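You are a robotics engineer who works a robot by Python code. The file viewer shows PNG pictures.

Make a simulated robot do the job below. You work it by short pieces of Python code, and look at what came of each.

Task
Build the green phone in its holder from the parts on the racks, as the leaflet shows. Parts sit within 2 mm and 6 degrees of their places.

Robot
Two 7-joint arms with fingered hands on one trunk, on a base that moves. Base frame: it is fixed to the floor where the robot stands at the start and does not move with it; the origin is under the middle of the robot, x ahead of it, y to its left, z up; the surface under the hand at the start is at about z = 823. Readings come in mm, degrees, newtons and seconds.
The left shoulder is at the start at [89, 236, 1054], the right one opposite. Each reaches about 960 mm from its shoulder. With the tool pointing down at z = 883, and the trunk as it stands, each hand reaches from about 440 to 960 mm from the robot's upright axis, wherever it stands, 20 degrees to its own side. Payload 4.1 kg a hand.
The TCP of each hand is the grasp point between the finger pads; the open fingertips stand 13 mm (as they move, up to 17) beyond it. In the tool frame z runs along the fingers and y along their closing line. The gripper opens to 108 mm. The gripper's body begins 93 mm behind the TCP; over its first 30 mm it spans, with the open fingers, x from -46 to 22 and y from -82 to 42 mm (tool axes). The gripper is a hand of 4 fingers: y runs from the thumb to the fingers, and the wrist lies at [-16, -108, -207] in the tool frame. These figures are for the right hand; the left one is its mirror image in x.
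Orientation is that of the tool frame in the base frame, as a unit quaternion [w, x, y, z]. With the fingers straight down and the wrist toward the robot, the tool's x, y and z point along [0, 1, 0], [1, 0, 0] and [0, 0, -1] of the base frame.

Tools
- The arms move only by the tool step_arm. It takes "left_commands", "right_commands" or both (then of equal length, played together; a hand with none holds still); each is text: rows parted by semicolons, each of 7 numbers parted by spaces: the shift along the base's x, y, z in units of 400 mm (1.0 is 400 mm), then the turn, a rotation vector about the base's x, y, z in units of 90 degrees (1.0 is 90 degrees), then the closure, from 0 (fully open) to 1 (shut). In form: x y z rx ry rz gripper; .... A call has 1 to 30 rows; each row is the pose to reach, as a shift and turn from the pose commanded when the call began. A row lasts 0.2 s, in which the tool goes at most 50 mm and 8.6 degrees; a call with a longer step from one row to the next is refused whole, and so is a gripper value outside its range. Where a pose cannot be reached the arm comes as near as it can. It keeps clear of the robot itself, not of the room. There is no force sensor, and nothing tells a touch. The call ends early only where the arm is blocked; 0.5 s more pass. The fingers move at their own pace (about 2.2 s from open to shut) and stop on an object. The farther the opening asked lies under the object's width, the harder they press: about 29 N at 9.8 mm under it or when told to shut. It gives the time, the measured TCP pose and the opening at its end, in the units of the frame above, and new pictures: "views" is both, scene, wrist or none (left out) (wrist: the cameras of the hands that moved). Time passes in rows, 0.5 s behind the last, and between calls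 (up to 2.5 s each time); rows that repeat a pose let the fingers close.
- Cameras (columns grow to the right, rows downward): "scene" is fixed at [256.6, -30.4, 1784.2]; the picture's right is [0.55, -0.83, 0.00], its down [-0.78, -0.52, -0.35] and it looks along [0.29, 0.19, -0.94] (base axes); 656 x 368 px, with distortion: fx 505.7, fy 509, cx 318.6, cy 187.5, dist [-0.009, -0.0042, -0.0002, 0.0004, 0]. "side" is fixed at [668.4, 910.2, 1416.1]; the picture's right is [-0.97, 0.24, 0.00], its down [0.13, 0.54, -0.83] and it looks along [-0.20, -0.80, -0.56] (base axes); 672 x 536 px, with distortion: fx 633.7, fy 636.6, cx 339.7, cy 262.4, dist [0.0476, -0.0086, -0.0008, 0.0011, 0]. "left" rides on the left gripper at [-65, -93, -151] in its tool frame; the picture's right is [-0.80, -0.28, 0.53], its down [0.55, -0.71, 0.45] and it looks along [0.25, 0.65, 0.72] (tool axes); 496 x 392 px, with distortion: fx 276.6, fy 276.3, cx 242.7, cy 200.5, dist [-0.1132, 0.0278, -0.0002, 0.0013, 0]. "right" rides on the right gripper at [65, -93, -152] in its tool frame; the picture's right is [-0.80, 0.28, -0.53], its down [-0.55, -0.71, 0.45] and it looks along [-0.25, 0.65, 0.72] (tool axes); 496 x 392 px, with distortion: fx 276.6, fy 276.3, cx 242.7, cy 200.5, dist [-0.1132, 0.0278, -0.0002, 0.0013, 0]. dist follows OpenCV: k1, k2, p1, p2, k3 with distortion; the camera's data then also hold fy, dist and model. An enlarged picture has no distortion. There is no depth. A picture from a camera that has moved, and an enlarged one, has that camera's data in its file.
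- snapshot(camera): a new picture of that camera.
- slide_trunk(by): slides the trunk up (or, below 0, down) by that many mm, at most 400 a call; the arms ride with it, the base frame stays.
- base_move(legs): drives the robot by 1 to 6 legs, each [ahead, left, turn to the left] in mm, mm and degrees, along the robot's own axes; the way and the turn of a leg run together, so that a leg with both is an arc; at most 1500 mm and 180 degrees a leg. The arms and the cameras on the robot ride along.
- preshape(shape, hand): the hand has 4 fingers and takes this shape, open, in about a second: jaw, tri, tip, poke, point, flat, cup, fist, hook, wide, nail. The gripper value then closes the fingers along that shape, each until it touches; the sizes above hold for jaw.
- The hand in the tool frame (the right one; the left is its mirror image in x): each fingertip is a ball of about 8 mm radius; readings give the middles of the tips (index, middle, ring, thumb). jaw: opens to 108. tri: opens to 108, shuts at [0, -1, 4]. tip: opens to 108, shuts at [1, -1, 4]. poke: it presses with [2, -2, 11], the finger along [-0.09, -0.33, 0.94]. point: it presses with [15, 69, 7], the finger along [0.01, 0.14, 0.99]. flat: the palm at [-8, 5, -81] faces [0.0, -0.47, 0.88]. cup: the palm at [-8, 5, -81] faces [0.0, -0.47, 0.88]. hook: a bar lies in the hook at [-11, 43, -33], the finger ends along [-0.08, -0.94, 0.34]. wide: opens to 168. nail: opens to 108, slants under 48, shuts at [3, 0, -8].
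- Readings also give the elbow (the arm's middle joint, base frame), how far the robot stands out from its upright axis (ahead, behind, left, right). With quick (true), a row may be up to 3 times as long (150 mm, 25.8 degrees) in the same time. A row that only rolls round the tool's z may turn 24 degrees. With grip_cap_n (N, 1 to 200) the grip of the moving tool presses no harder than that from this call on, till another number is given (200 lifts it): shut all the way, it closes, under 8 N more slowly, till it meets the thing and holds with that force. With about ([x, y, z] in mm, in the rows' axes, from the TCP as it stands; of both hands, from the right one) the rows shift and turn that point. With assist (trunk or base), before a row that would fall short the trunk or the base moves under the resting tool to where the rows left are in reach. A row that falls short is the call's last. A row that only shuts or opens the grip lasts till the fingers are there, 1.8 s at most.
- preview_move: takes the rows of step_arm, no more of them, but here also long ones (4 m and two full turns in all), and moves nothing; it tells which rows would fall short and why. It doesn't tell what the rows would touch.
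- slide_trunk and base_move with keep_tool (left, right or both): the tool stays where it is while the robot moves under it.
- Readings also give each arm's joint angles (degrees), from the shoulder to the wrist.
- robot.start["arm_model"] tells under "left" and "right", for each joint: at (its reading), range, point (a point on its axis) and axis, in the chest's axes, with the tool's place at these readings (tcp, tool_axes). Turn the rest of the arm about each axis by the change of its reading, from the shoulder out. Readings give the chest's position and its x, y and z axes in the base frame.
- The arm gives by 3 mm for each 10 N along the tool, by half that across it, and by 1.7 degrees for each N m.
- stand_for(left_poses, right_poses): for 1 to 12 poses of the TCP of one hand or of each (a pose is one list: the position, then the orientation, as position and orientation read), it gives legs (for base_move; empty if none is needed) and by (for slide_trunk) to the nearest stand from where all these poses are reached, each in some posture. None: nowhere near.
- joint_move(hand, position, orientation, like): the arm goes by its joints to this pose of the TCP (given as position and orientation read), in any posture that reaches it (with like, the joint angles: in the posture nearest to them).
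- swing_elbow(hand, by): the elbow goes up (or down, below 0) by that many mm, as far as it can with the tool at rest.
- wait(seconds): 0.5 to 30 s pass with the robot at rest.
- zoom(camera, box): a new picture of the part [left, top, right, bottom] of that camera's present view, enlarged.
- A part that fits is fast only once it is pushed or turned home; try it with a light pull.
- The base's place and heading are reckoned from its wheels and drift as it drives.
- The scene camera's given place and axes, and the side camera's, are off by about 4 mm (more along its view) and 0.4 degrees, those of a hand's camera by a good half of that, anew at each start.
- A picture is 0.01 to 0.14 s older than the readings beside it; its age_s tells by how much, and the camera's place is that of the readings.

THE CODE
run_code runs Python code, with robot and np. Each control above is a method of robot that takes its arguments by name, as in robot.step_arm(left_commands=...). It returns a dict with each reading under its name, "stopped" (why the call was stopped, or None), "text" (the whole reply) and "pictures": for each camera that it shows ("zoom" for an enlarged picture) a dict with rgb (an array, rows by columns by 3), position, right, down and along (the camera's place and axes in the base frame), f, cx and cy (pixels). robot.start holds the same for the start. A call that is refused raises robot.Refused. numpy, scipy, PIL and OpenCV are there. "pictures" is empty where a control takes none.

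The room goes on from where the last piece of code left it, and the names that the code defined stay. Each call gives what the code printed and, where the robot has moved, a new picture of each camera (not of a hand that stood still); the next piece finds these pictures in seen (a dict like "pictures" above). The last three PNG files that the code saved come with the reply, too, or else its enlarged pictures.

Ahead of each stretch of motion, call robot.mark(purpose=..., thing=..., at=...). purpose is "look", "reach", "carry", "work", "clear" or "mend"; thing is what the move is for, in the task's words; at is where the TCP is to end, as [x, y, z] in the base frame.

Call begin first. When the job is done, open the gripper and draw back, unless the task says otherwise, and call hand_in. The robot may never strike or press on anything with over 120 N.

Request:
begin()

```text
The code runs in /workdir/runs/start0.
clock: 0.0
left_position: [594.8, 317.1, 1069.3]
left_orientation: [-0.001, 0.707, 0.707, 0.0]
left_opening: 108.0
left_shape: jaw
left_fingertips: [[-8.8, 61.0, 4.4], [10.9, 61.3, 3.4], [27.7, 62.2, -0.3], [7.1, -60.7, 2.3]]
left_joint angles: [62.3, 68.0, -19.2, 121.9, 73.6, -106.3, 55.0]
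left_elbow: [323.3, 539.3, 1054.5]
right_position: [684.0, -131.2, 1112.4]
right_orientation: [0.0, 0.707, 0.707, 0.0]
right_opening: 107.8
right_shape: jaw
right_fingertips: [[9.3, 61.4, 4.5], [-10.2, 61.7, 4.8], [-27.4, 61.7, 0.0], [-6.6, -60.9, 2.0]]
right_joint angles: [99.2, 53.7, -56.3, 79.7, -104.6, 91.9, -134.3]
right_elbow: [407.4, -409.3, 1195.2]
trunk travel left (down, up): [-550.0, 390.0]
robot x, y, heading: [-1.8, 1.2, 0.1]
stands out: [765.0, 289.0, 623.0, 487.0]
chest position: [4.3, 1.0, 1041.9]
chest axes: [[1.0, 0.0, -0.0044], [0.0, 1.0, -0.0007], [0.0044, 0.0007, 1.0]]
at 0 s; pictures: scene, right, left, side
```

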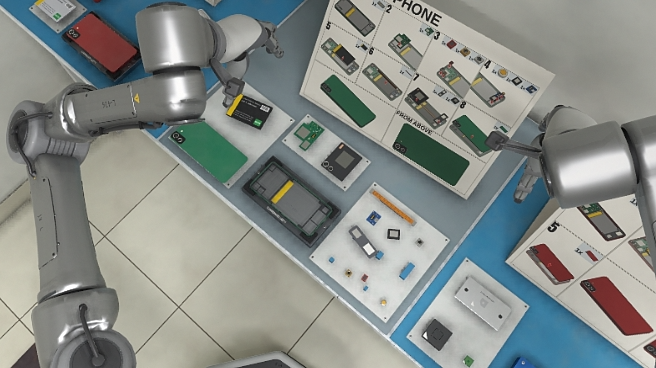

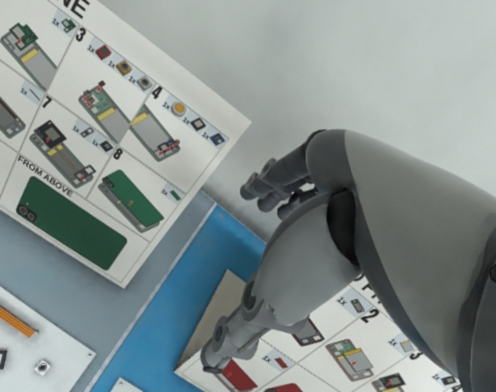

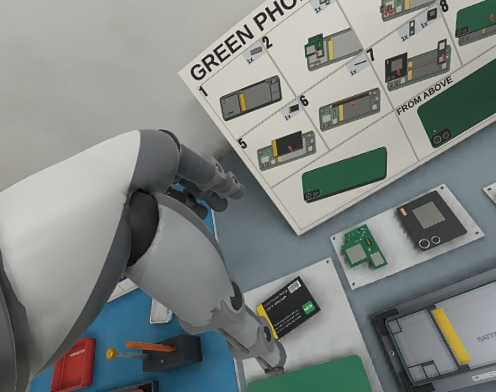

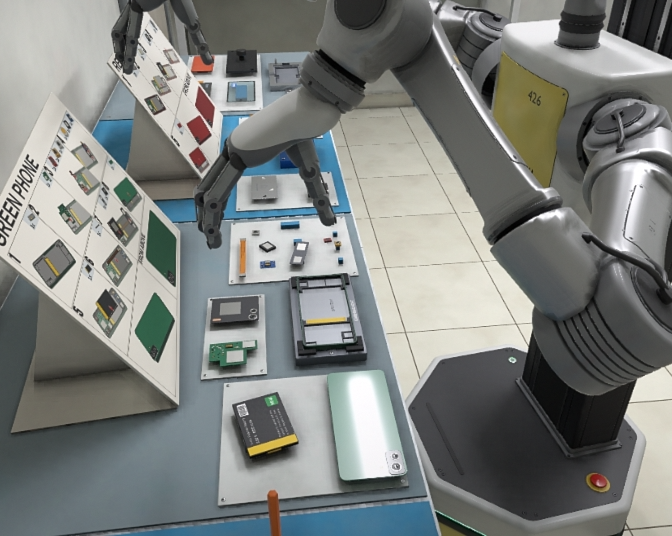

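```python
from PIL import Image
import cv2, os
print(robot.start.keys())
print(robot.start['arm_model'])
def Z(cam, box, name=None):
    r = robot.zoom(camera=cam, box=box)
    p = r['pictures']['zoom']
    if name: Image.fromarray(p['rgb']).save(name+'.png')
    return p
p=Z('scene',[300,0,560,200],'a'); print(p['rgb'].shape, {k:v for k,v in p.items() if k!='rgb'})
p=Z('scene',[310,0,440,90],'b')
p=Z('scene',[410,20,540,120],'c')
```

```text
dict_keys(['stopped', 'text', 'clock', 'left_position', 'left_orientation', 'left_opening', 'left_shape', 'left_fingertips', 'left_joint angles', 'left_elbow', 'right_position', 'right_orientation', 'right_opening', 'right_shape', 'right_fingertips', 'right_joint angles', 'right_elbow', 'trunk travel left (down, up)', 'robot x, y, heading', 'stands out', 'chest position', 'chest axes', 'pictures', 'arm_model'])
{'left': {'at': [62.26, 68.0, -19.23, 121.94, 73.55, -106.31, 54.99], 'range': [[-66.0, 170.0], [-23.0, 147.0], [-147.0, 147.0], [2.0, 144.0], [-164.0, 164.0], [-115.0, 115.0], [-172.0, 172.0]], 'point': [[65.4, 164.9, 0.7], [84.6, 235.1, 11.9], [148.9, 330.1, 6.3], [319.7, 538.9, 13.0], [373.9, 471.1, 81.0], [476.1, 331.9, 238.5], [509.5, 331.9, 194.8]], 'axis': [[0.0013, -0.9551, -0.2962], [0.4618, -0.2621, 0.8474], [-0.5594, -0.8274, 0.0489], [0.4979, -0.3826, -0.7783], [-0.2663, 0.7866, -0.5571], [-0.6505, -0.5732, -0.4983], [-0.6078, -0.0005, 0.7941]], 'slides': [False, False, False, False, False, False, False], 'tcp': [585.8, 315.8, 32.4], 'tool_axes': [[0.0003, 1.0, 0.0008], [1.0, -0.0003, 0.0075], [0.0075, 0.0008, -1.0]]}, 'right': {'at': [99.19, 53.72, -56.26, 79.72, -104.58, 91.93, -134.26], 'range': [[-66.0, 170.0], [-23.0, 147.0], [-147.0, 147.0], [2.0, 144.0], [-164.0, 164.0], [-115.0, 115.0], [-172.0, 172.0]],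 'point': [[65.4, -166.4, 0.5], [86.8, -232.5, 24.6], [177.7, -293.5, 59.3], [402.5, -409.9, 152.9], [481.2, -355.4, 207.7], [563.8, -149.2, 280.7], [597.2, -149.2, 237.0]], 'axis': [[-0.0013, -0.9555, 0.2948], [0.1639, -0.2911, -0.9426], [0.7919, -0.5309, 0.3017], [-0.463, -0.2, 0.8635], [0.533, 0.7156, 0.4515], [-0.5688, 0.6981, -0.4349], [0.6081, 0.0009, -0.7938]], 'slides': [False, False, False, False, False, False, False], 'tcp': [673.6, -132.8, 74.6], 'tool_axes': [[-0.0003, 1.0, 0.001], [1.0, 0.0003, 0.0079], [0.0079, 0.001, -1.0]]}}
(373, 656, 3) {'position': array([ 256.6,  -30.4, 1784.2]), 'right': array([ 0.5502, -0.835 ,  0.    ]), 'down': array([-0.7825, -0.5157, -0.3489]), 'along': array([ 0.2913,  0.192 , -0.9372]), 'f': 946.5, 'cx': 118.8, 'cy': 349.5, 'age_s': 0.134}
at 0 s; pictures: a.png, b.png, c.png
```

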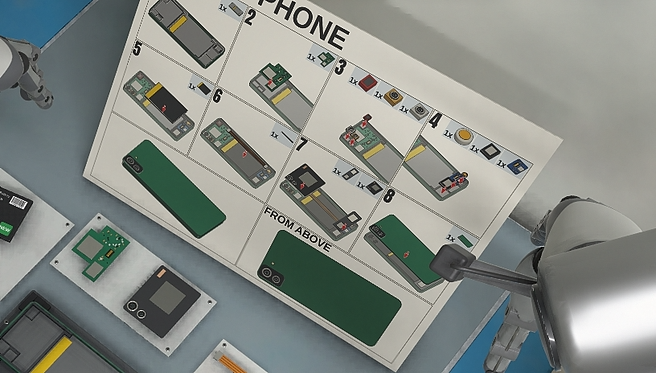

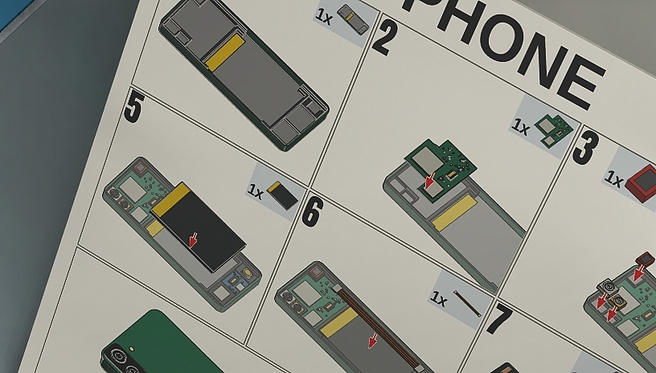

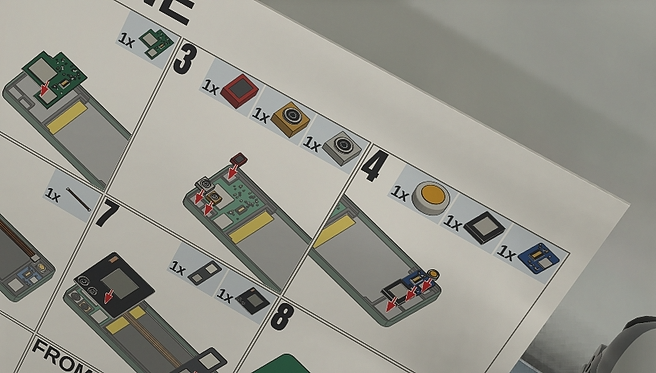

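```python
def ZZ(cam,cx,cy,w,name=None,scale=2):
    H={'scene':368/656,'side':536/672,'left':392/496,'right':392/496}[cam]
    h=w*H
    p=Z(cam,[cx-w/2,cy-h/2,cx+w/2,cy+h/2])
    if name:
        im=Image.fromarray(p['rgb']); im=im.resize((int(im.width*scale),int(im.height*scale)),Image.LANCZOS); im.save(name+'.png')
    return p
p=ZZ('scene',355,31,108,'a'); print(p['rgb'].shape,p['f'])
p=ZZ('scene',420,55,108,'b')
p=ZZ('scene',478,76,108,'c')
```

```text
(373, 656, 3) 3067.2
at 0 s; pictures: a.png, b.png, c.png
```

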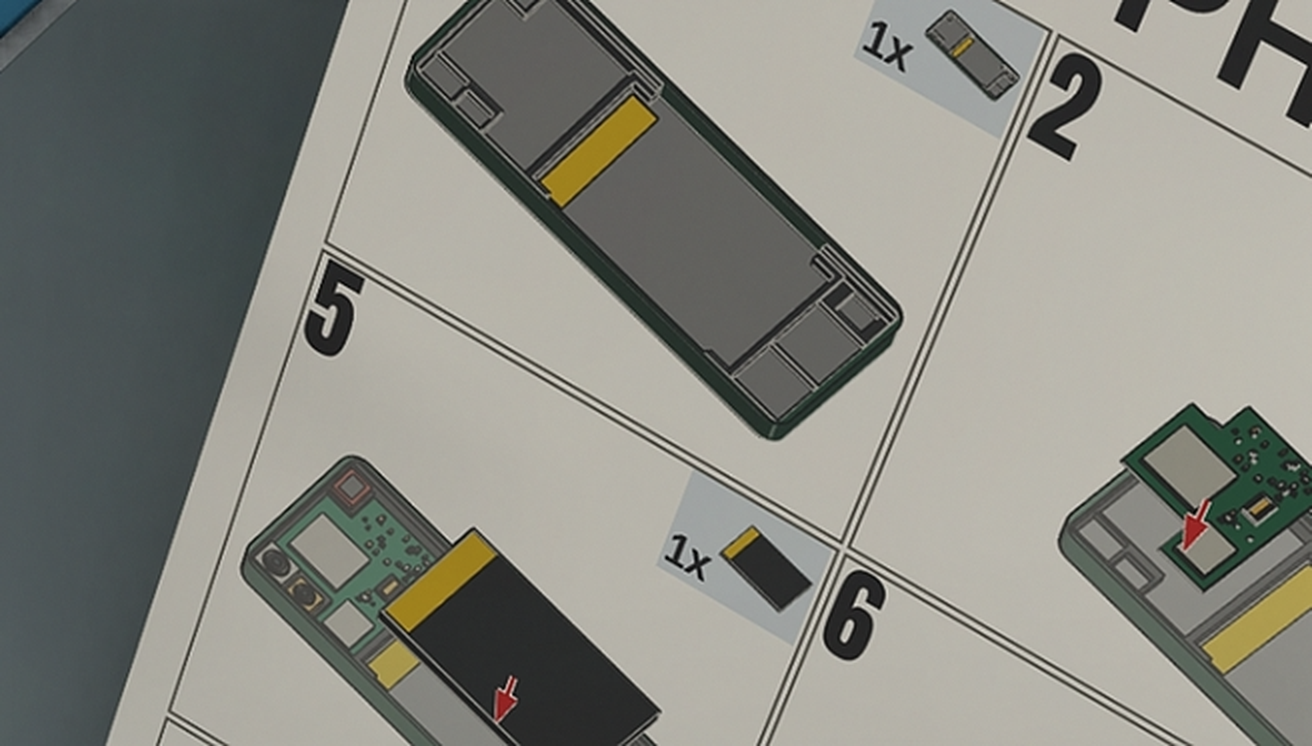

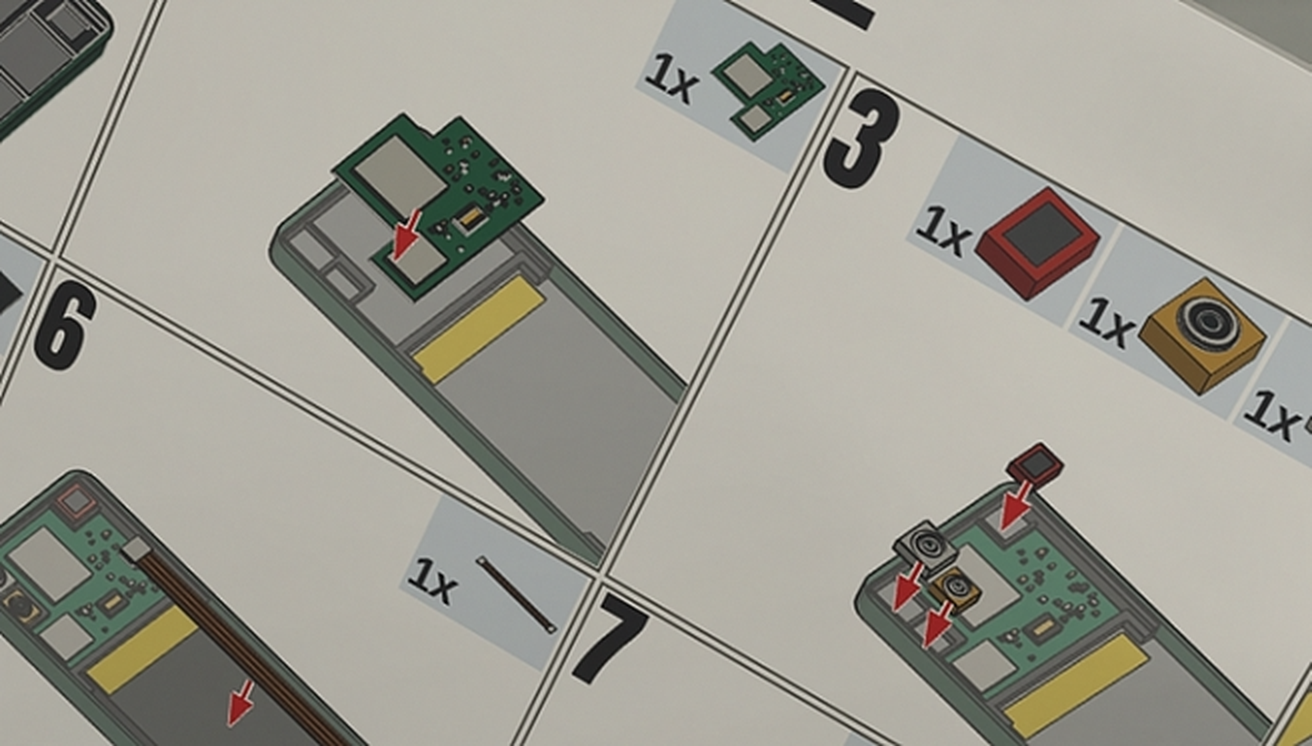

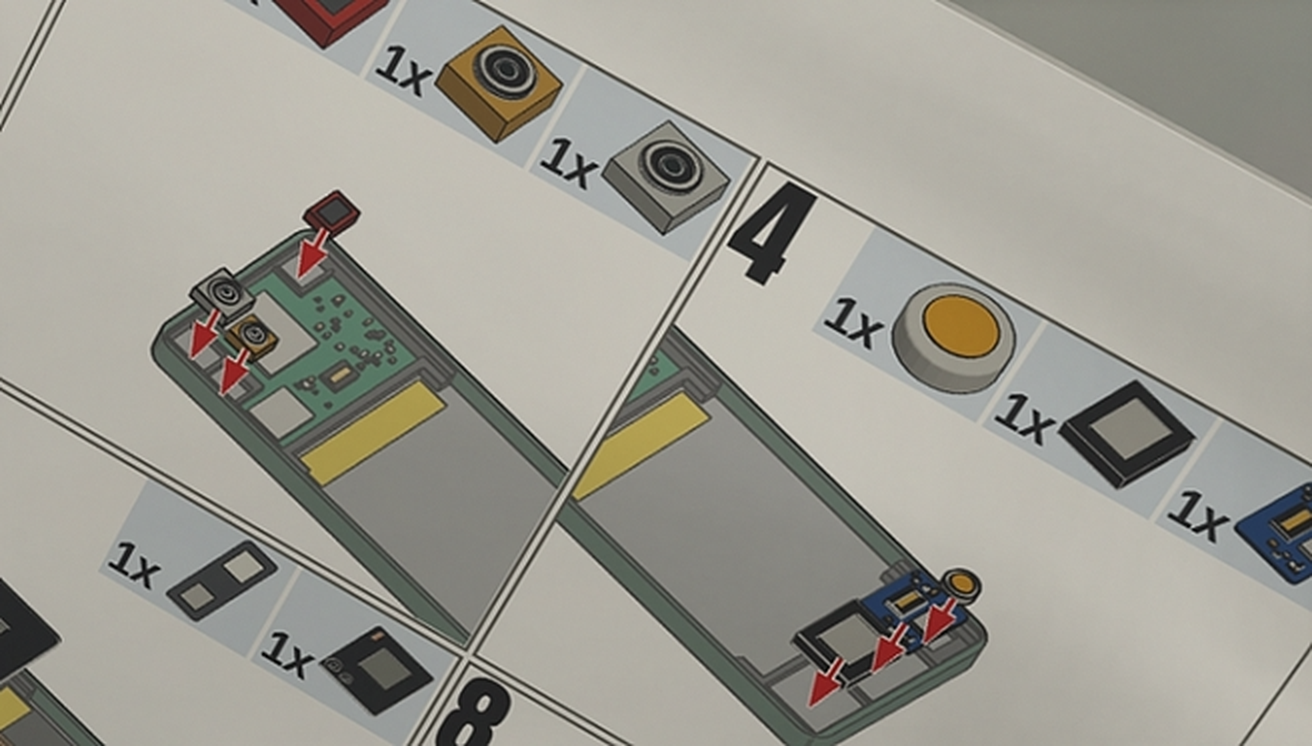

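```python
p=ZZ('scene',365,72,108,'a')
p=ZZ('scene',425,103,108,'b')
p=ZZ('scene',455,145,120,'c')
```

```text
at 0 s; pictures: a.png, b.png, c.png
```

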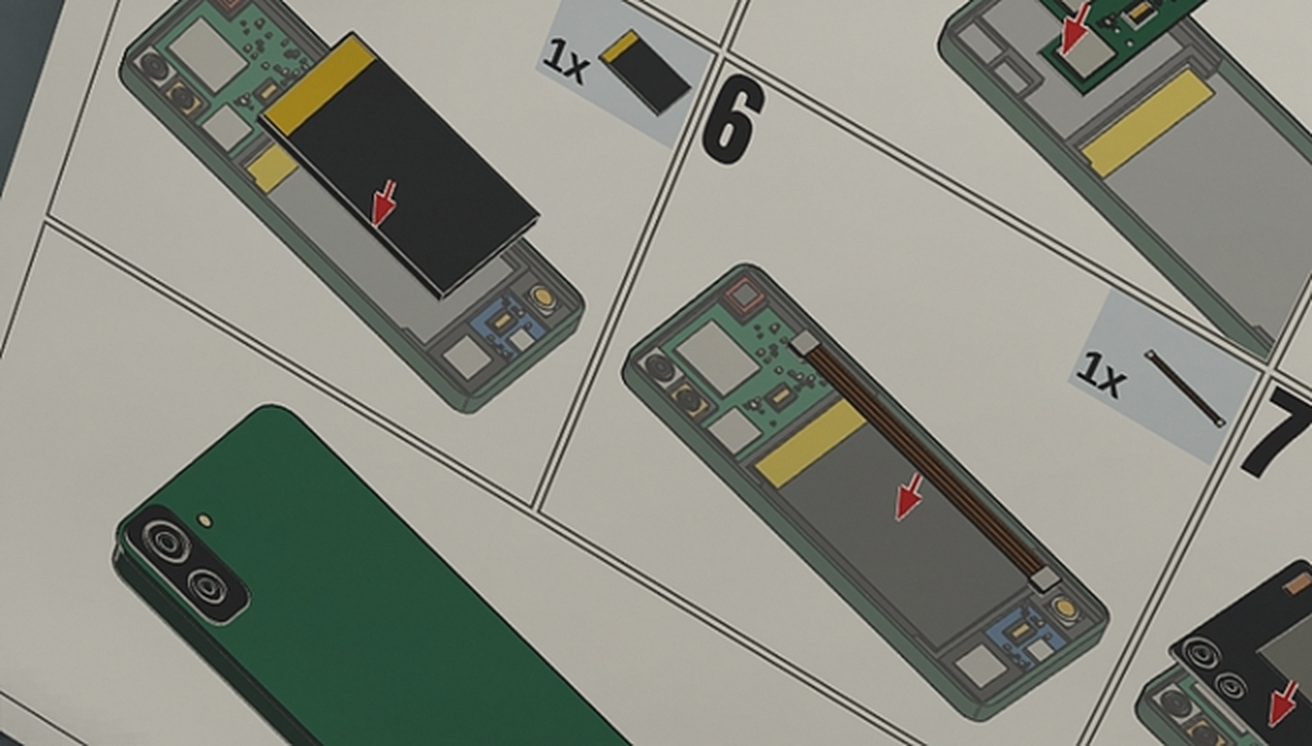

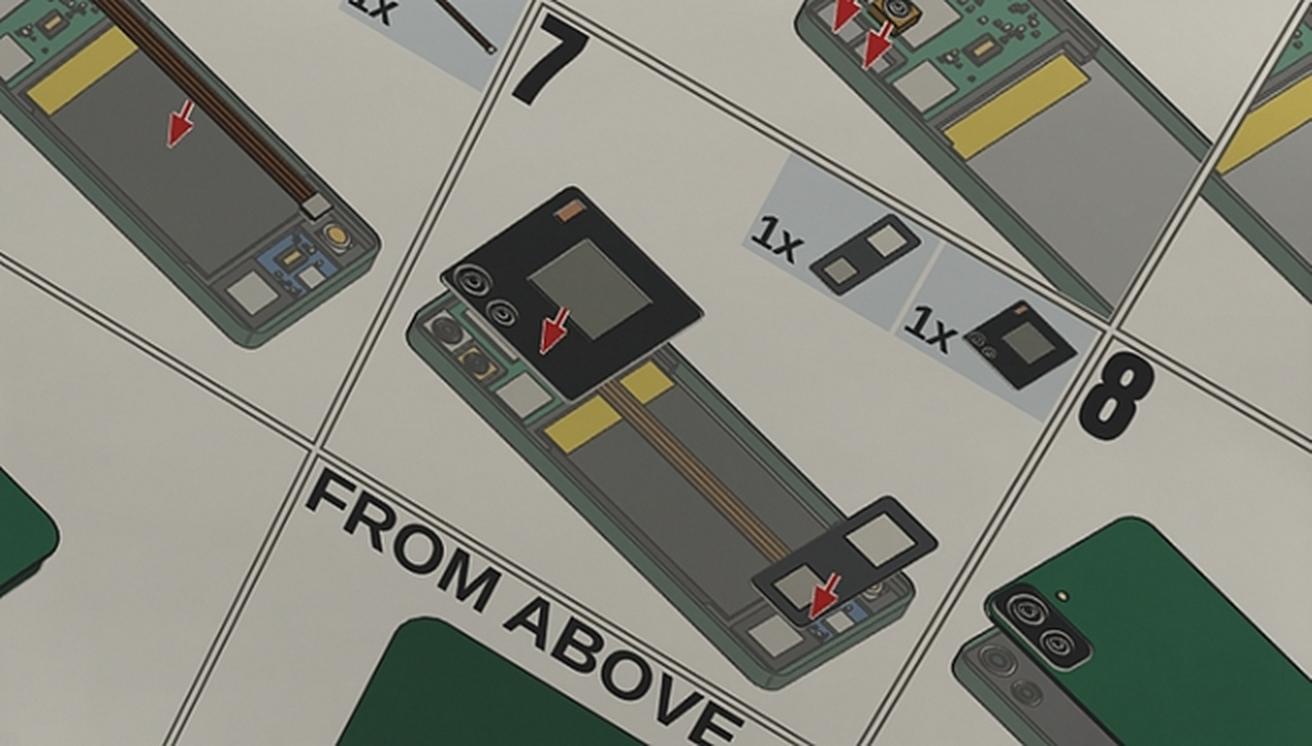

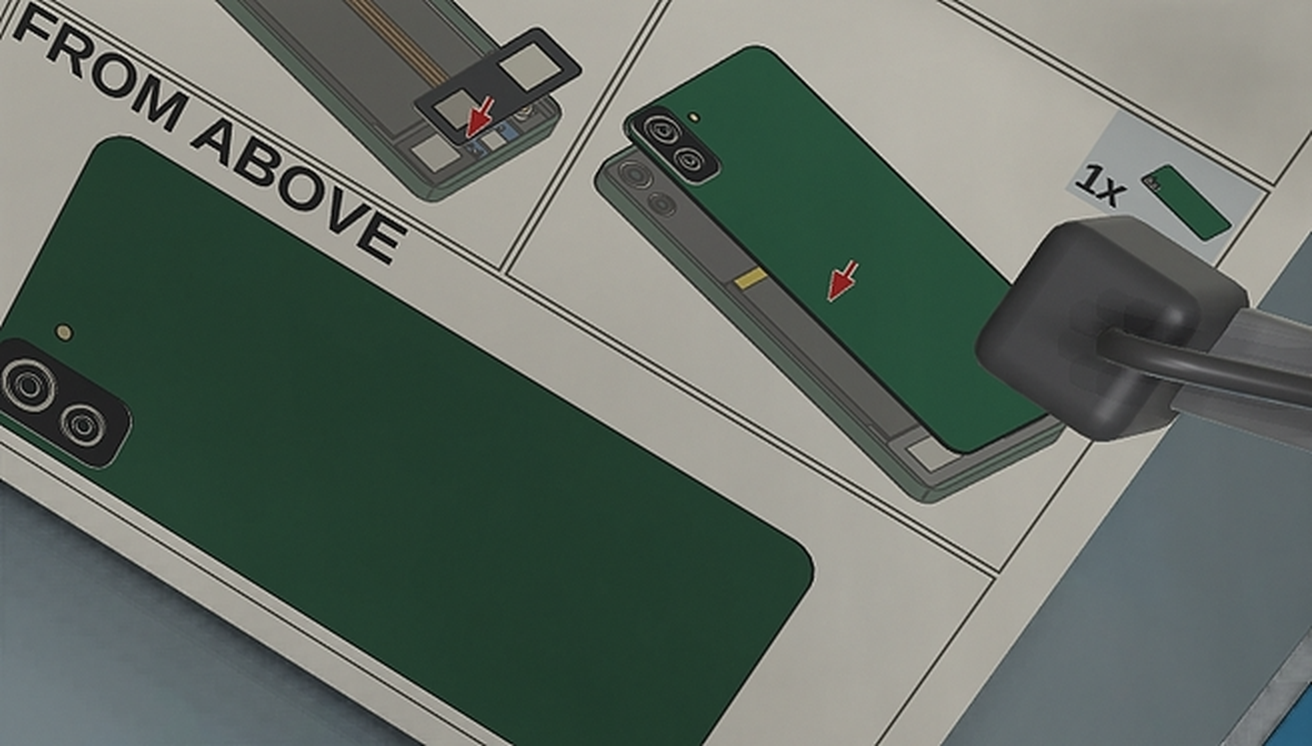

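```python
p=ZZ('scene',290,200,160,'a')
p=ZZ('scene',380,225,140,'b')
p=ZZ('scene',375,280,140,'c')
```

```text
at 0 s; pictures: a.png, b.png, c.png
```

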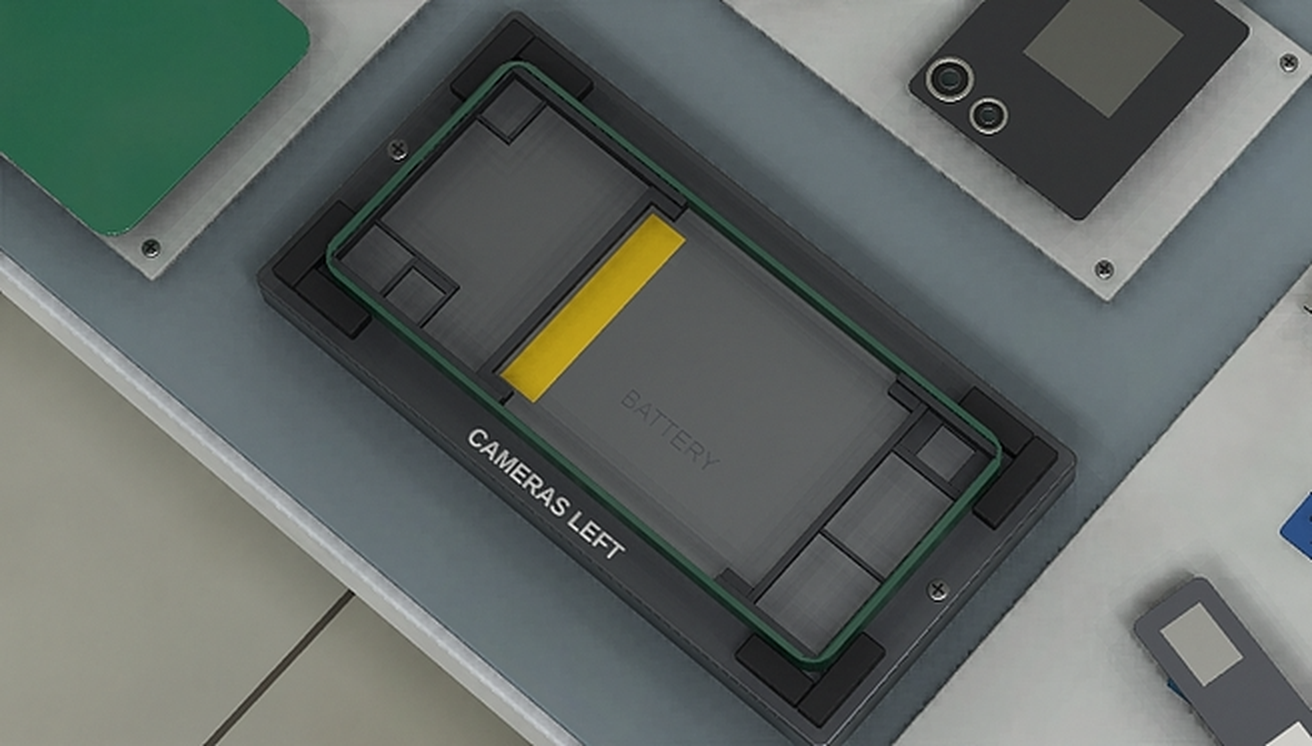

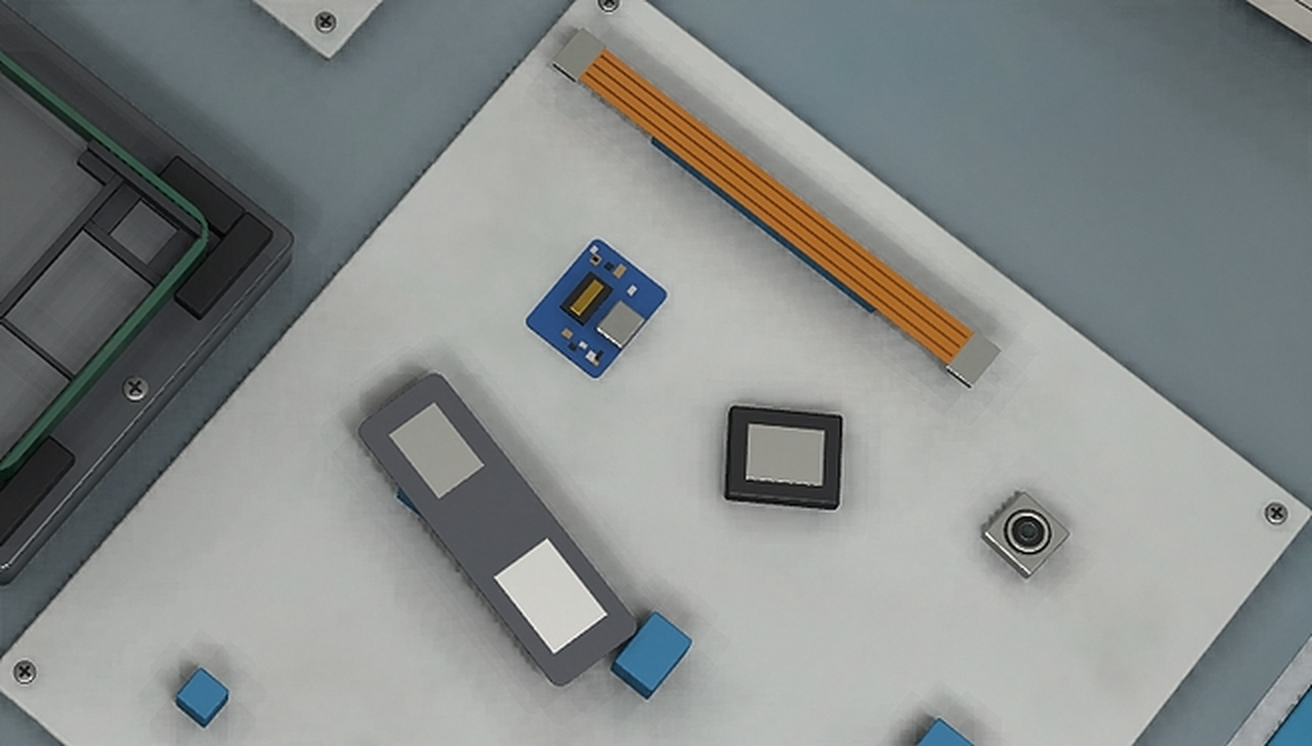

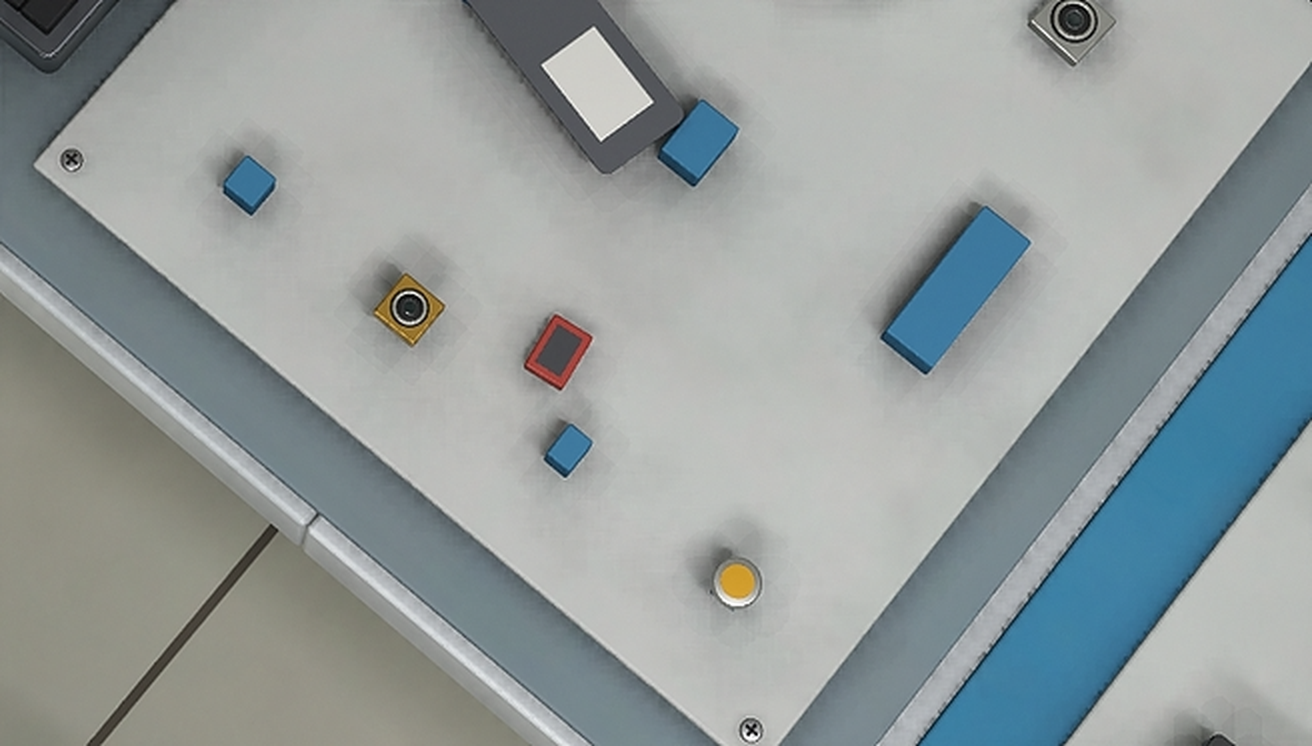

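```python
p=ZZ('side',292,250,140,'a')
p=ZZ('side',328,320,130,'b')
p=ZZ('side',236,335,112,'c')
```

```text
at 0 s; pictures: a.png, b.png, c.png
```

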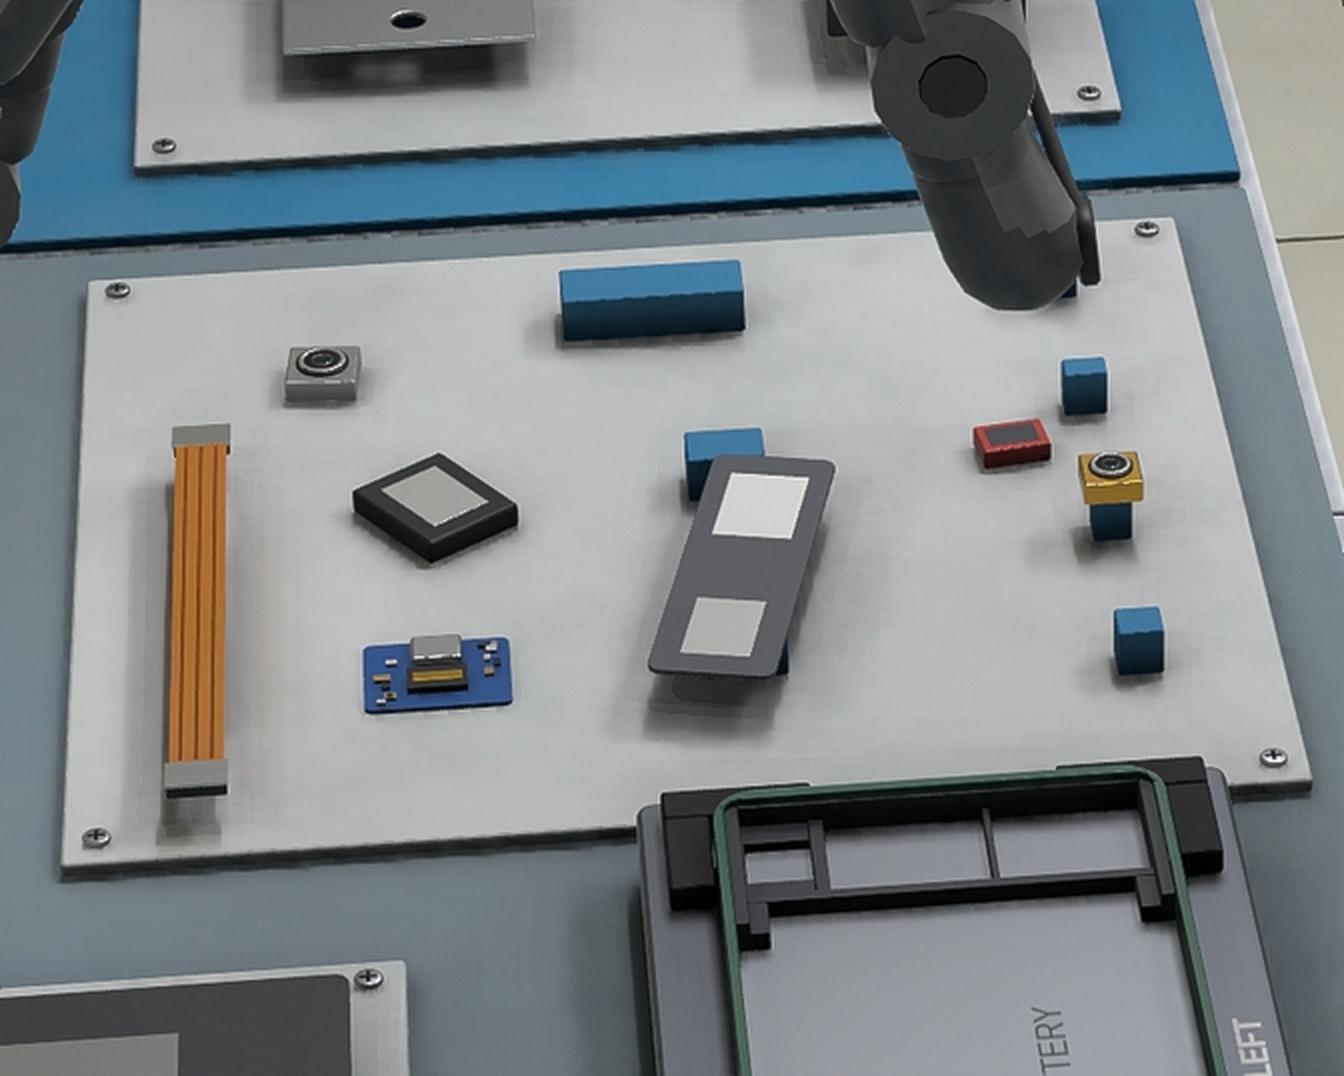

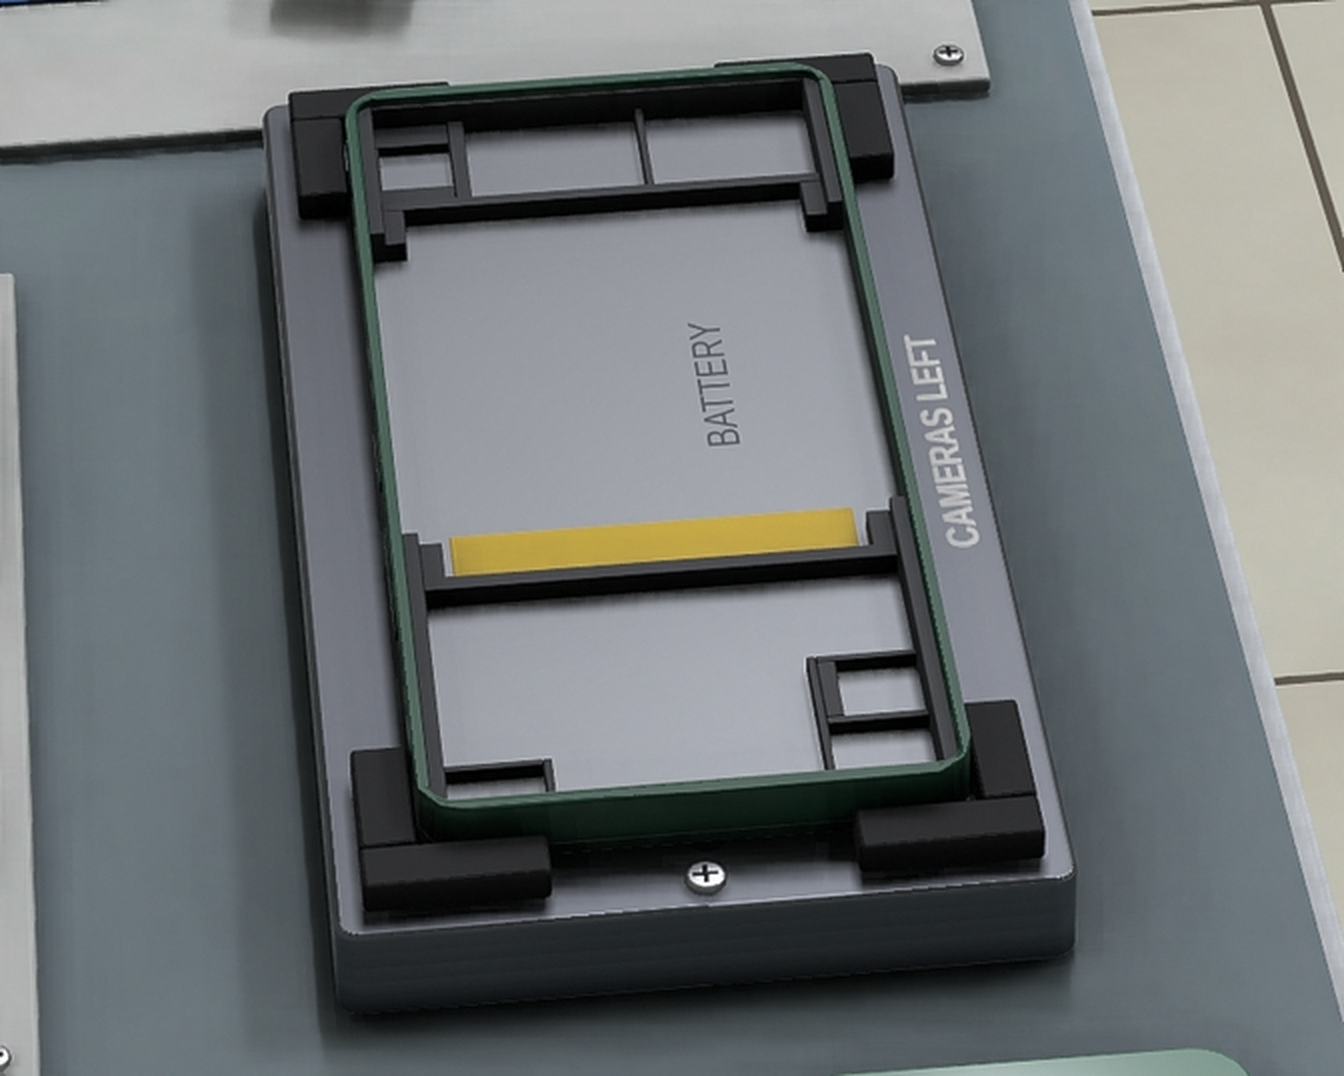

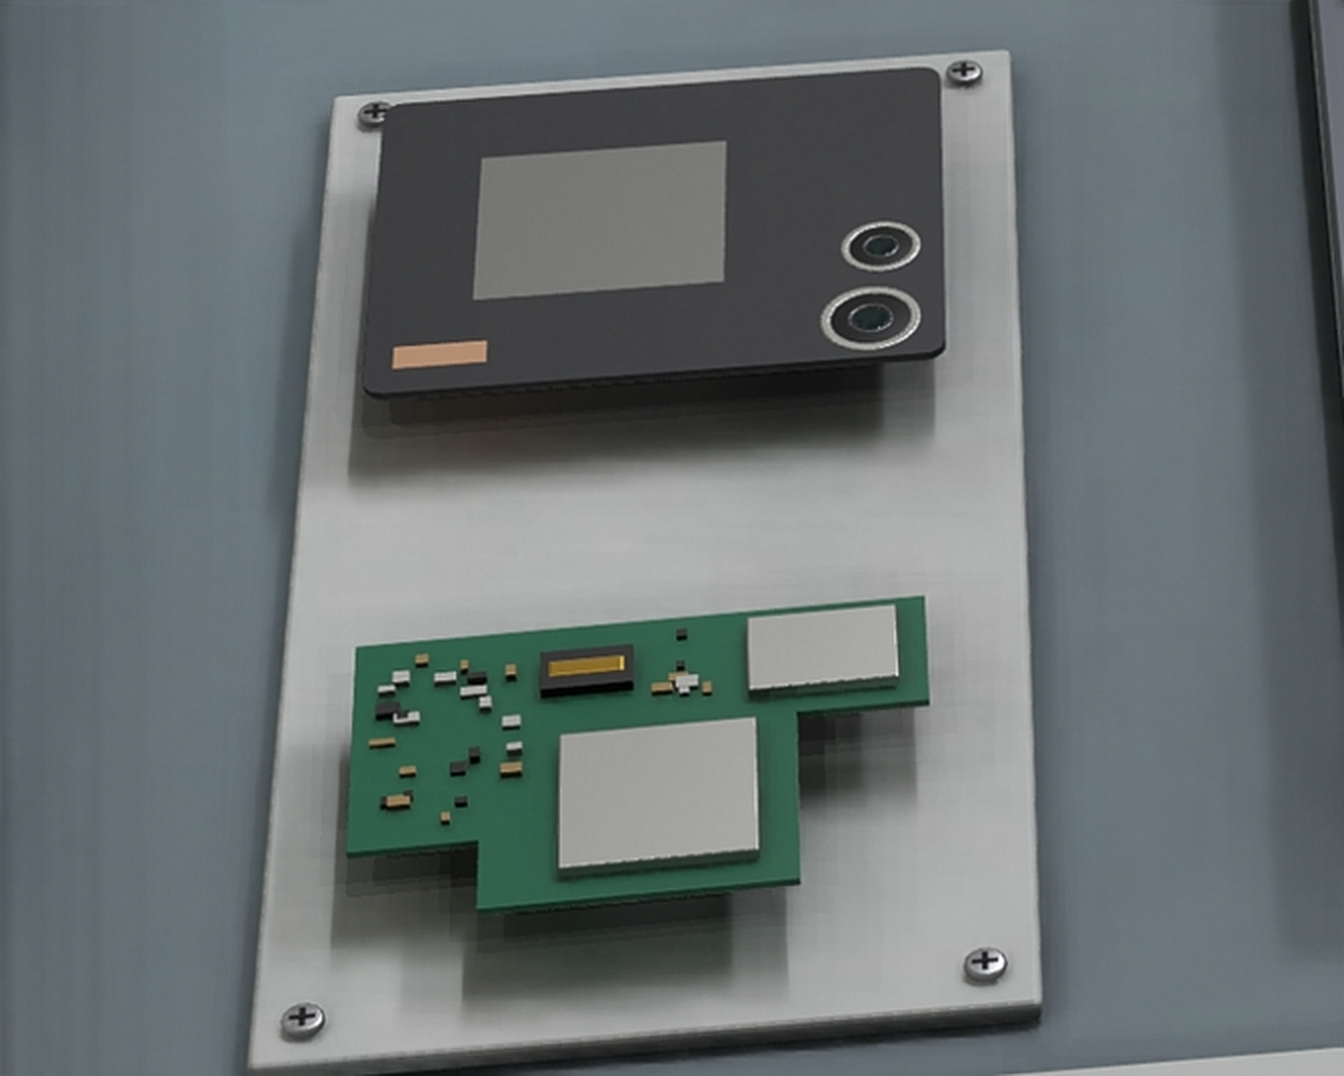

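```python
p=ZZ('side',315,435,220,'a')
p=ZZ('scene',225,135,170,'b')
p=ZZ('scene',326,150,110,'c')
```

```text
at 0 s; pictures: a.png, b.png, c.png
```

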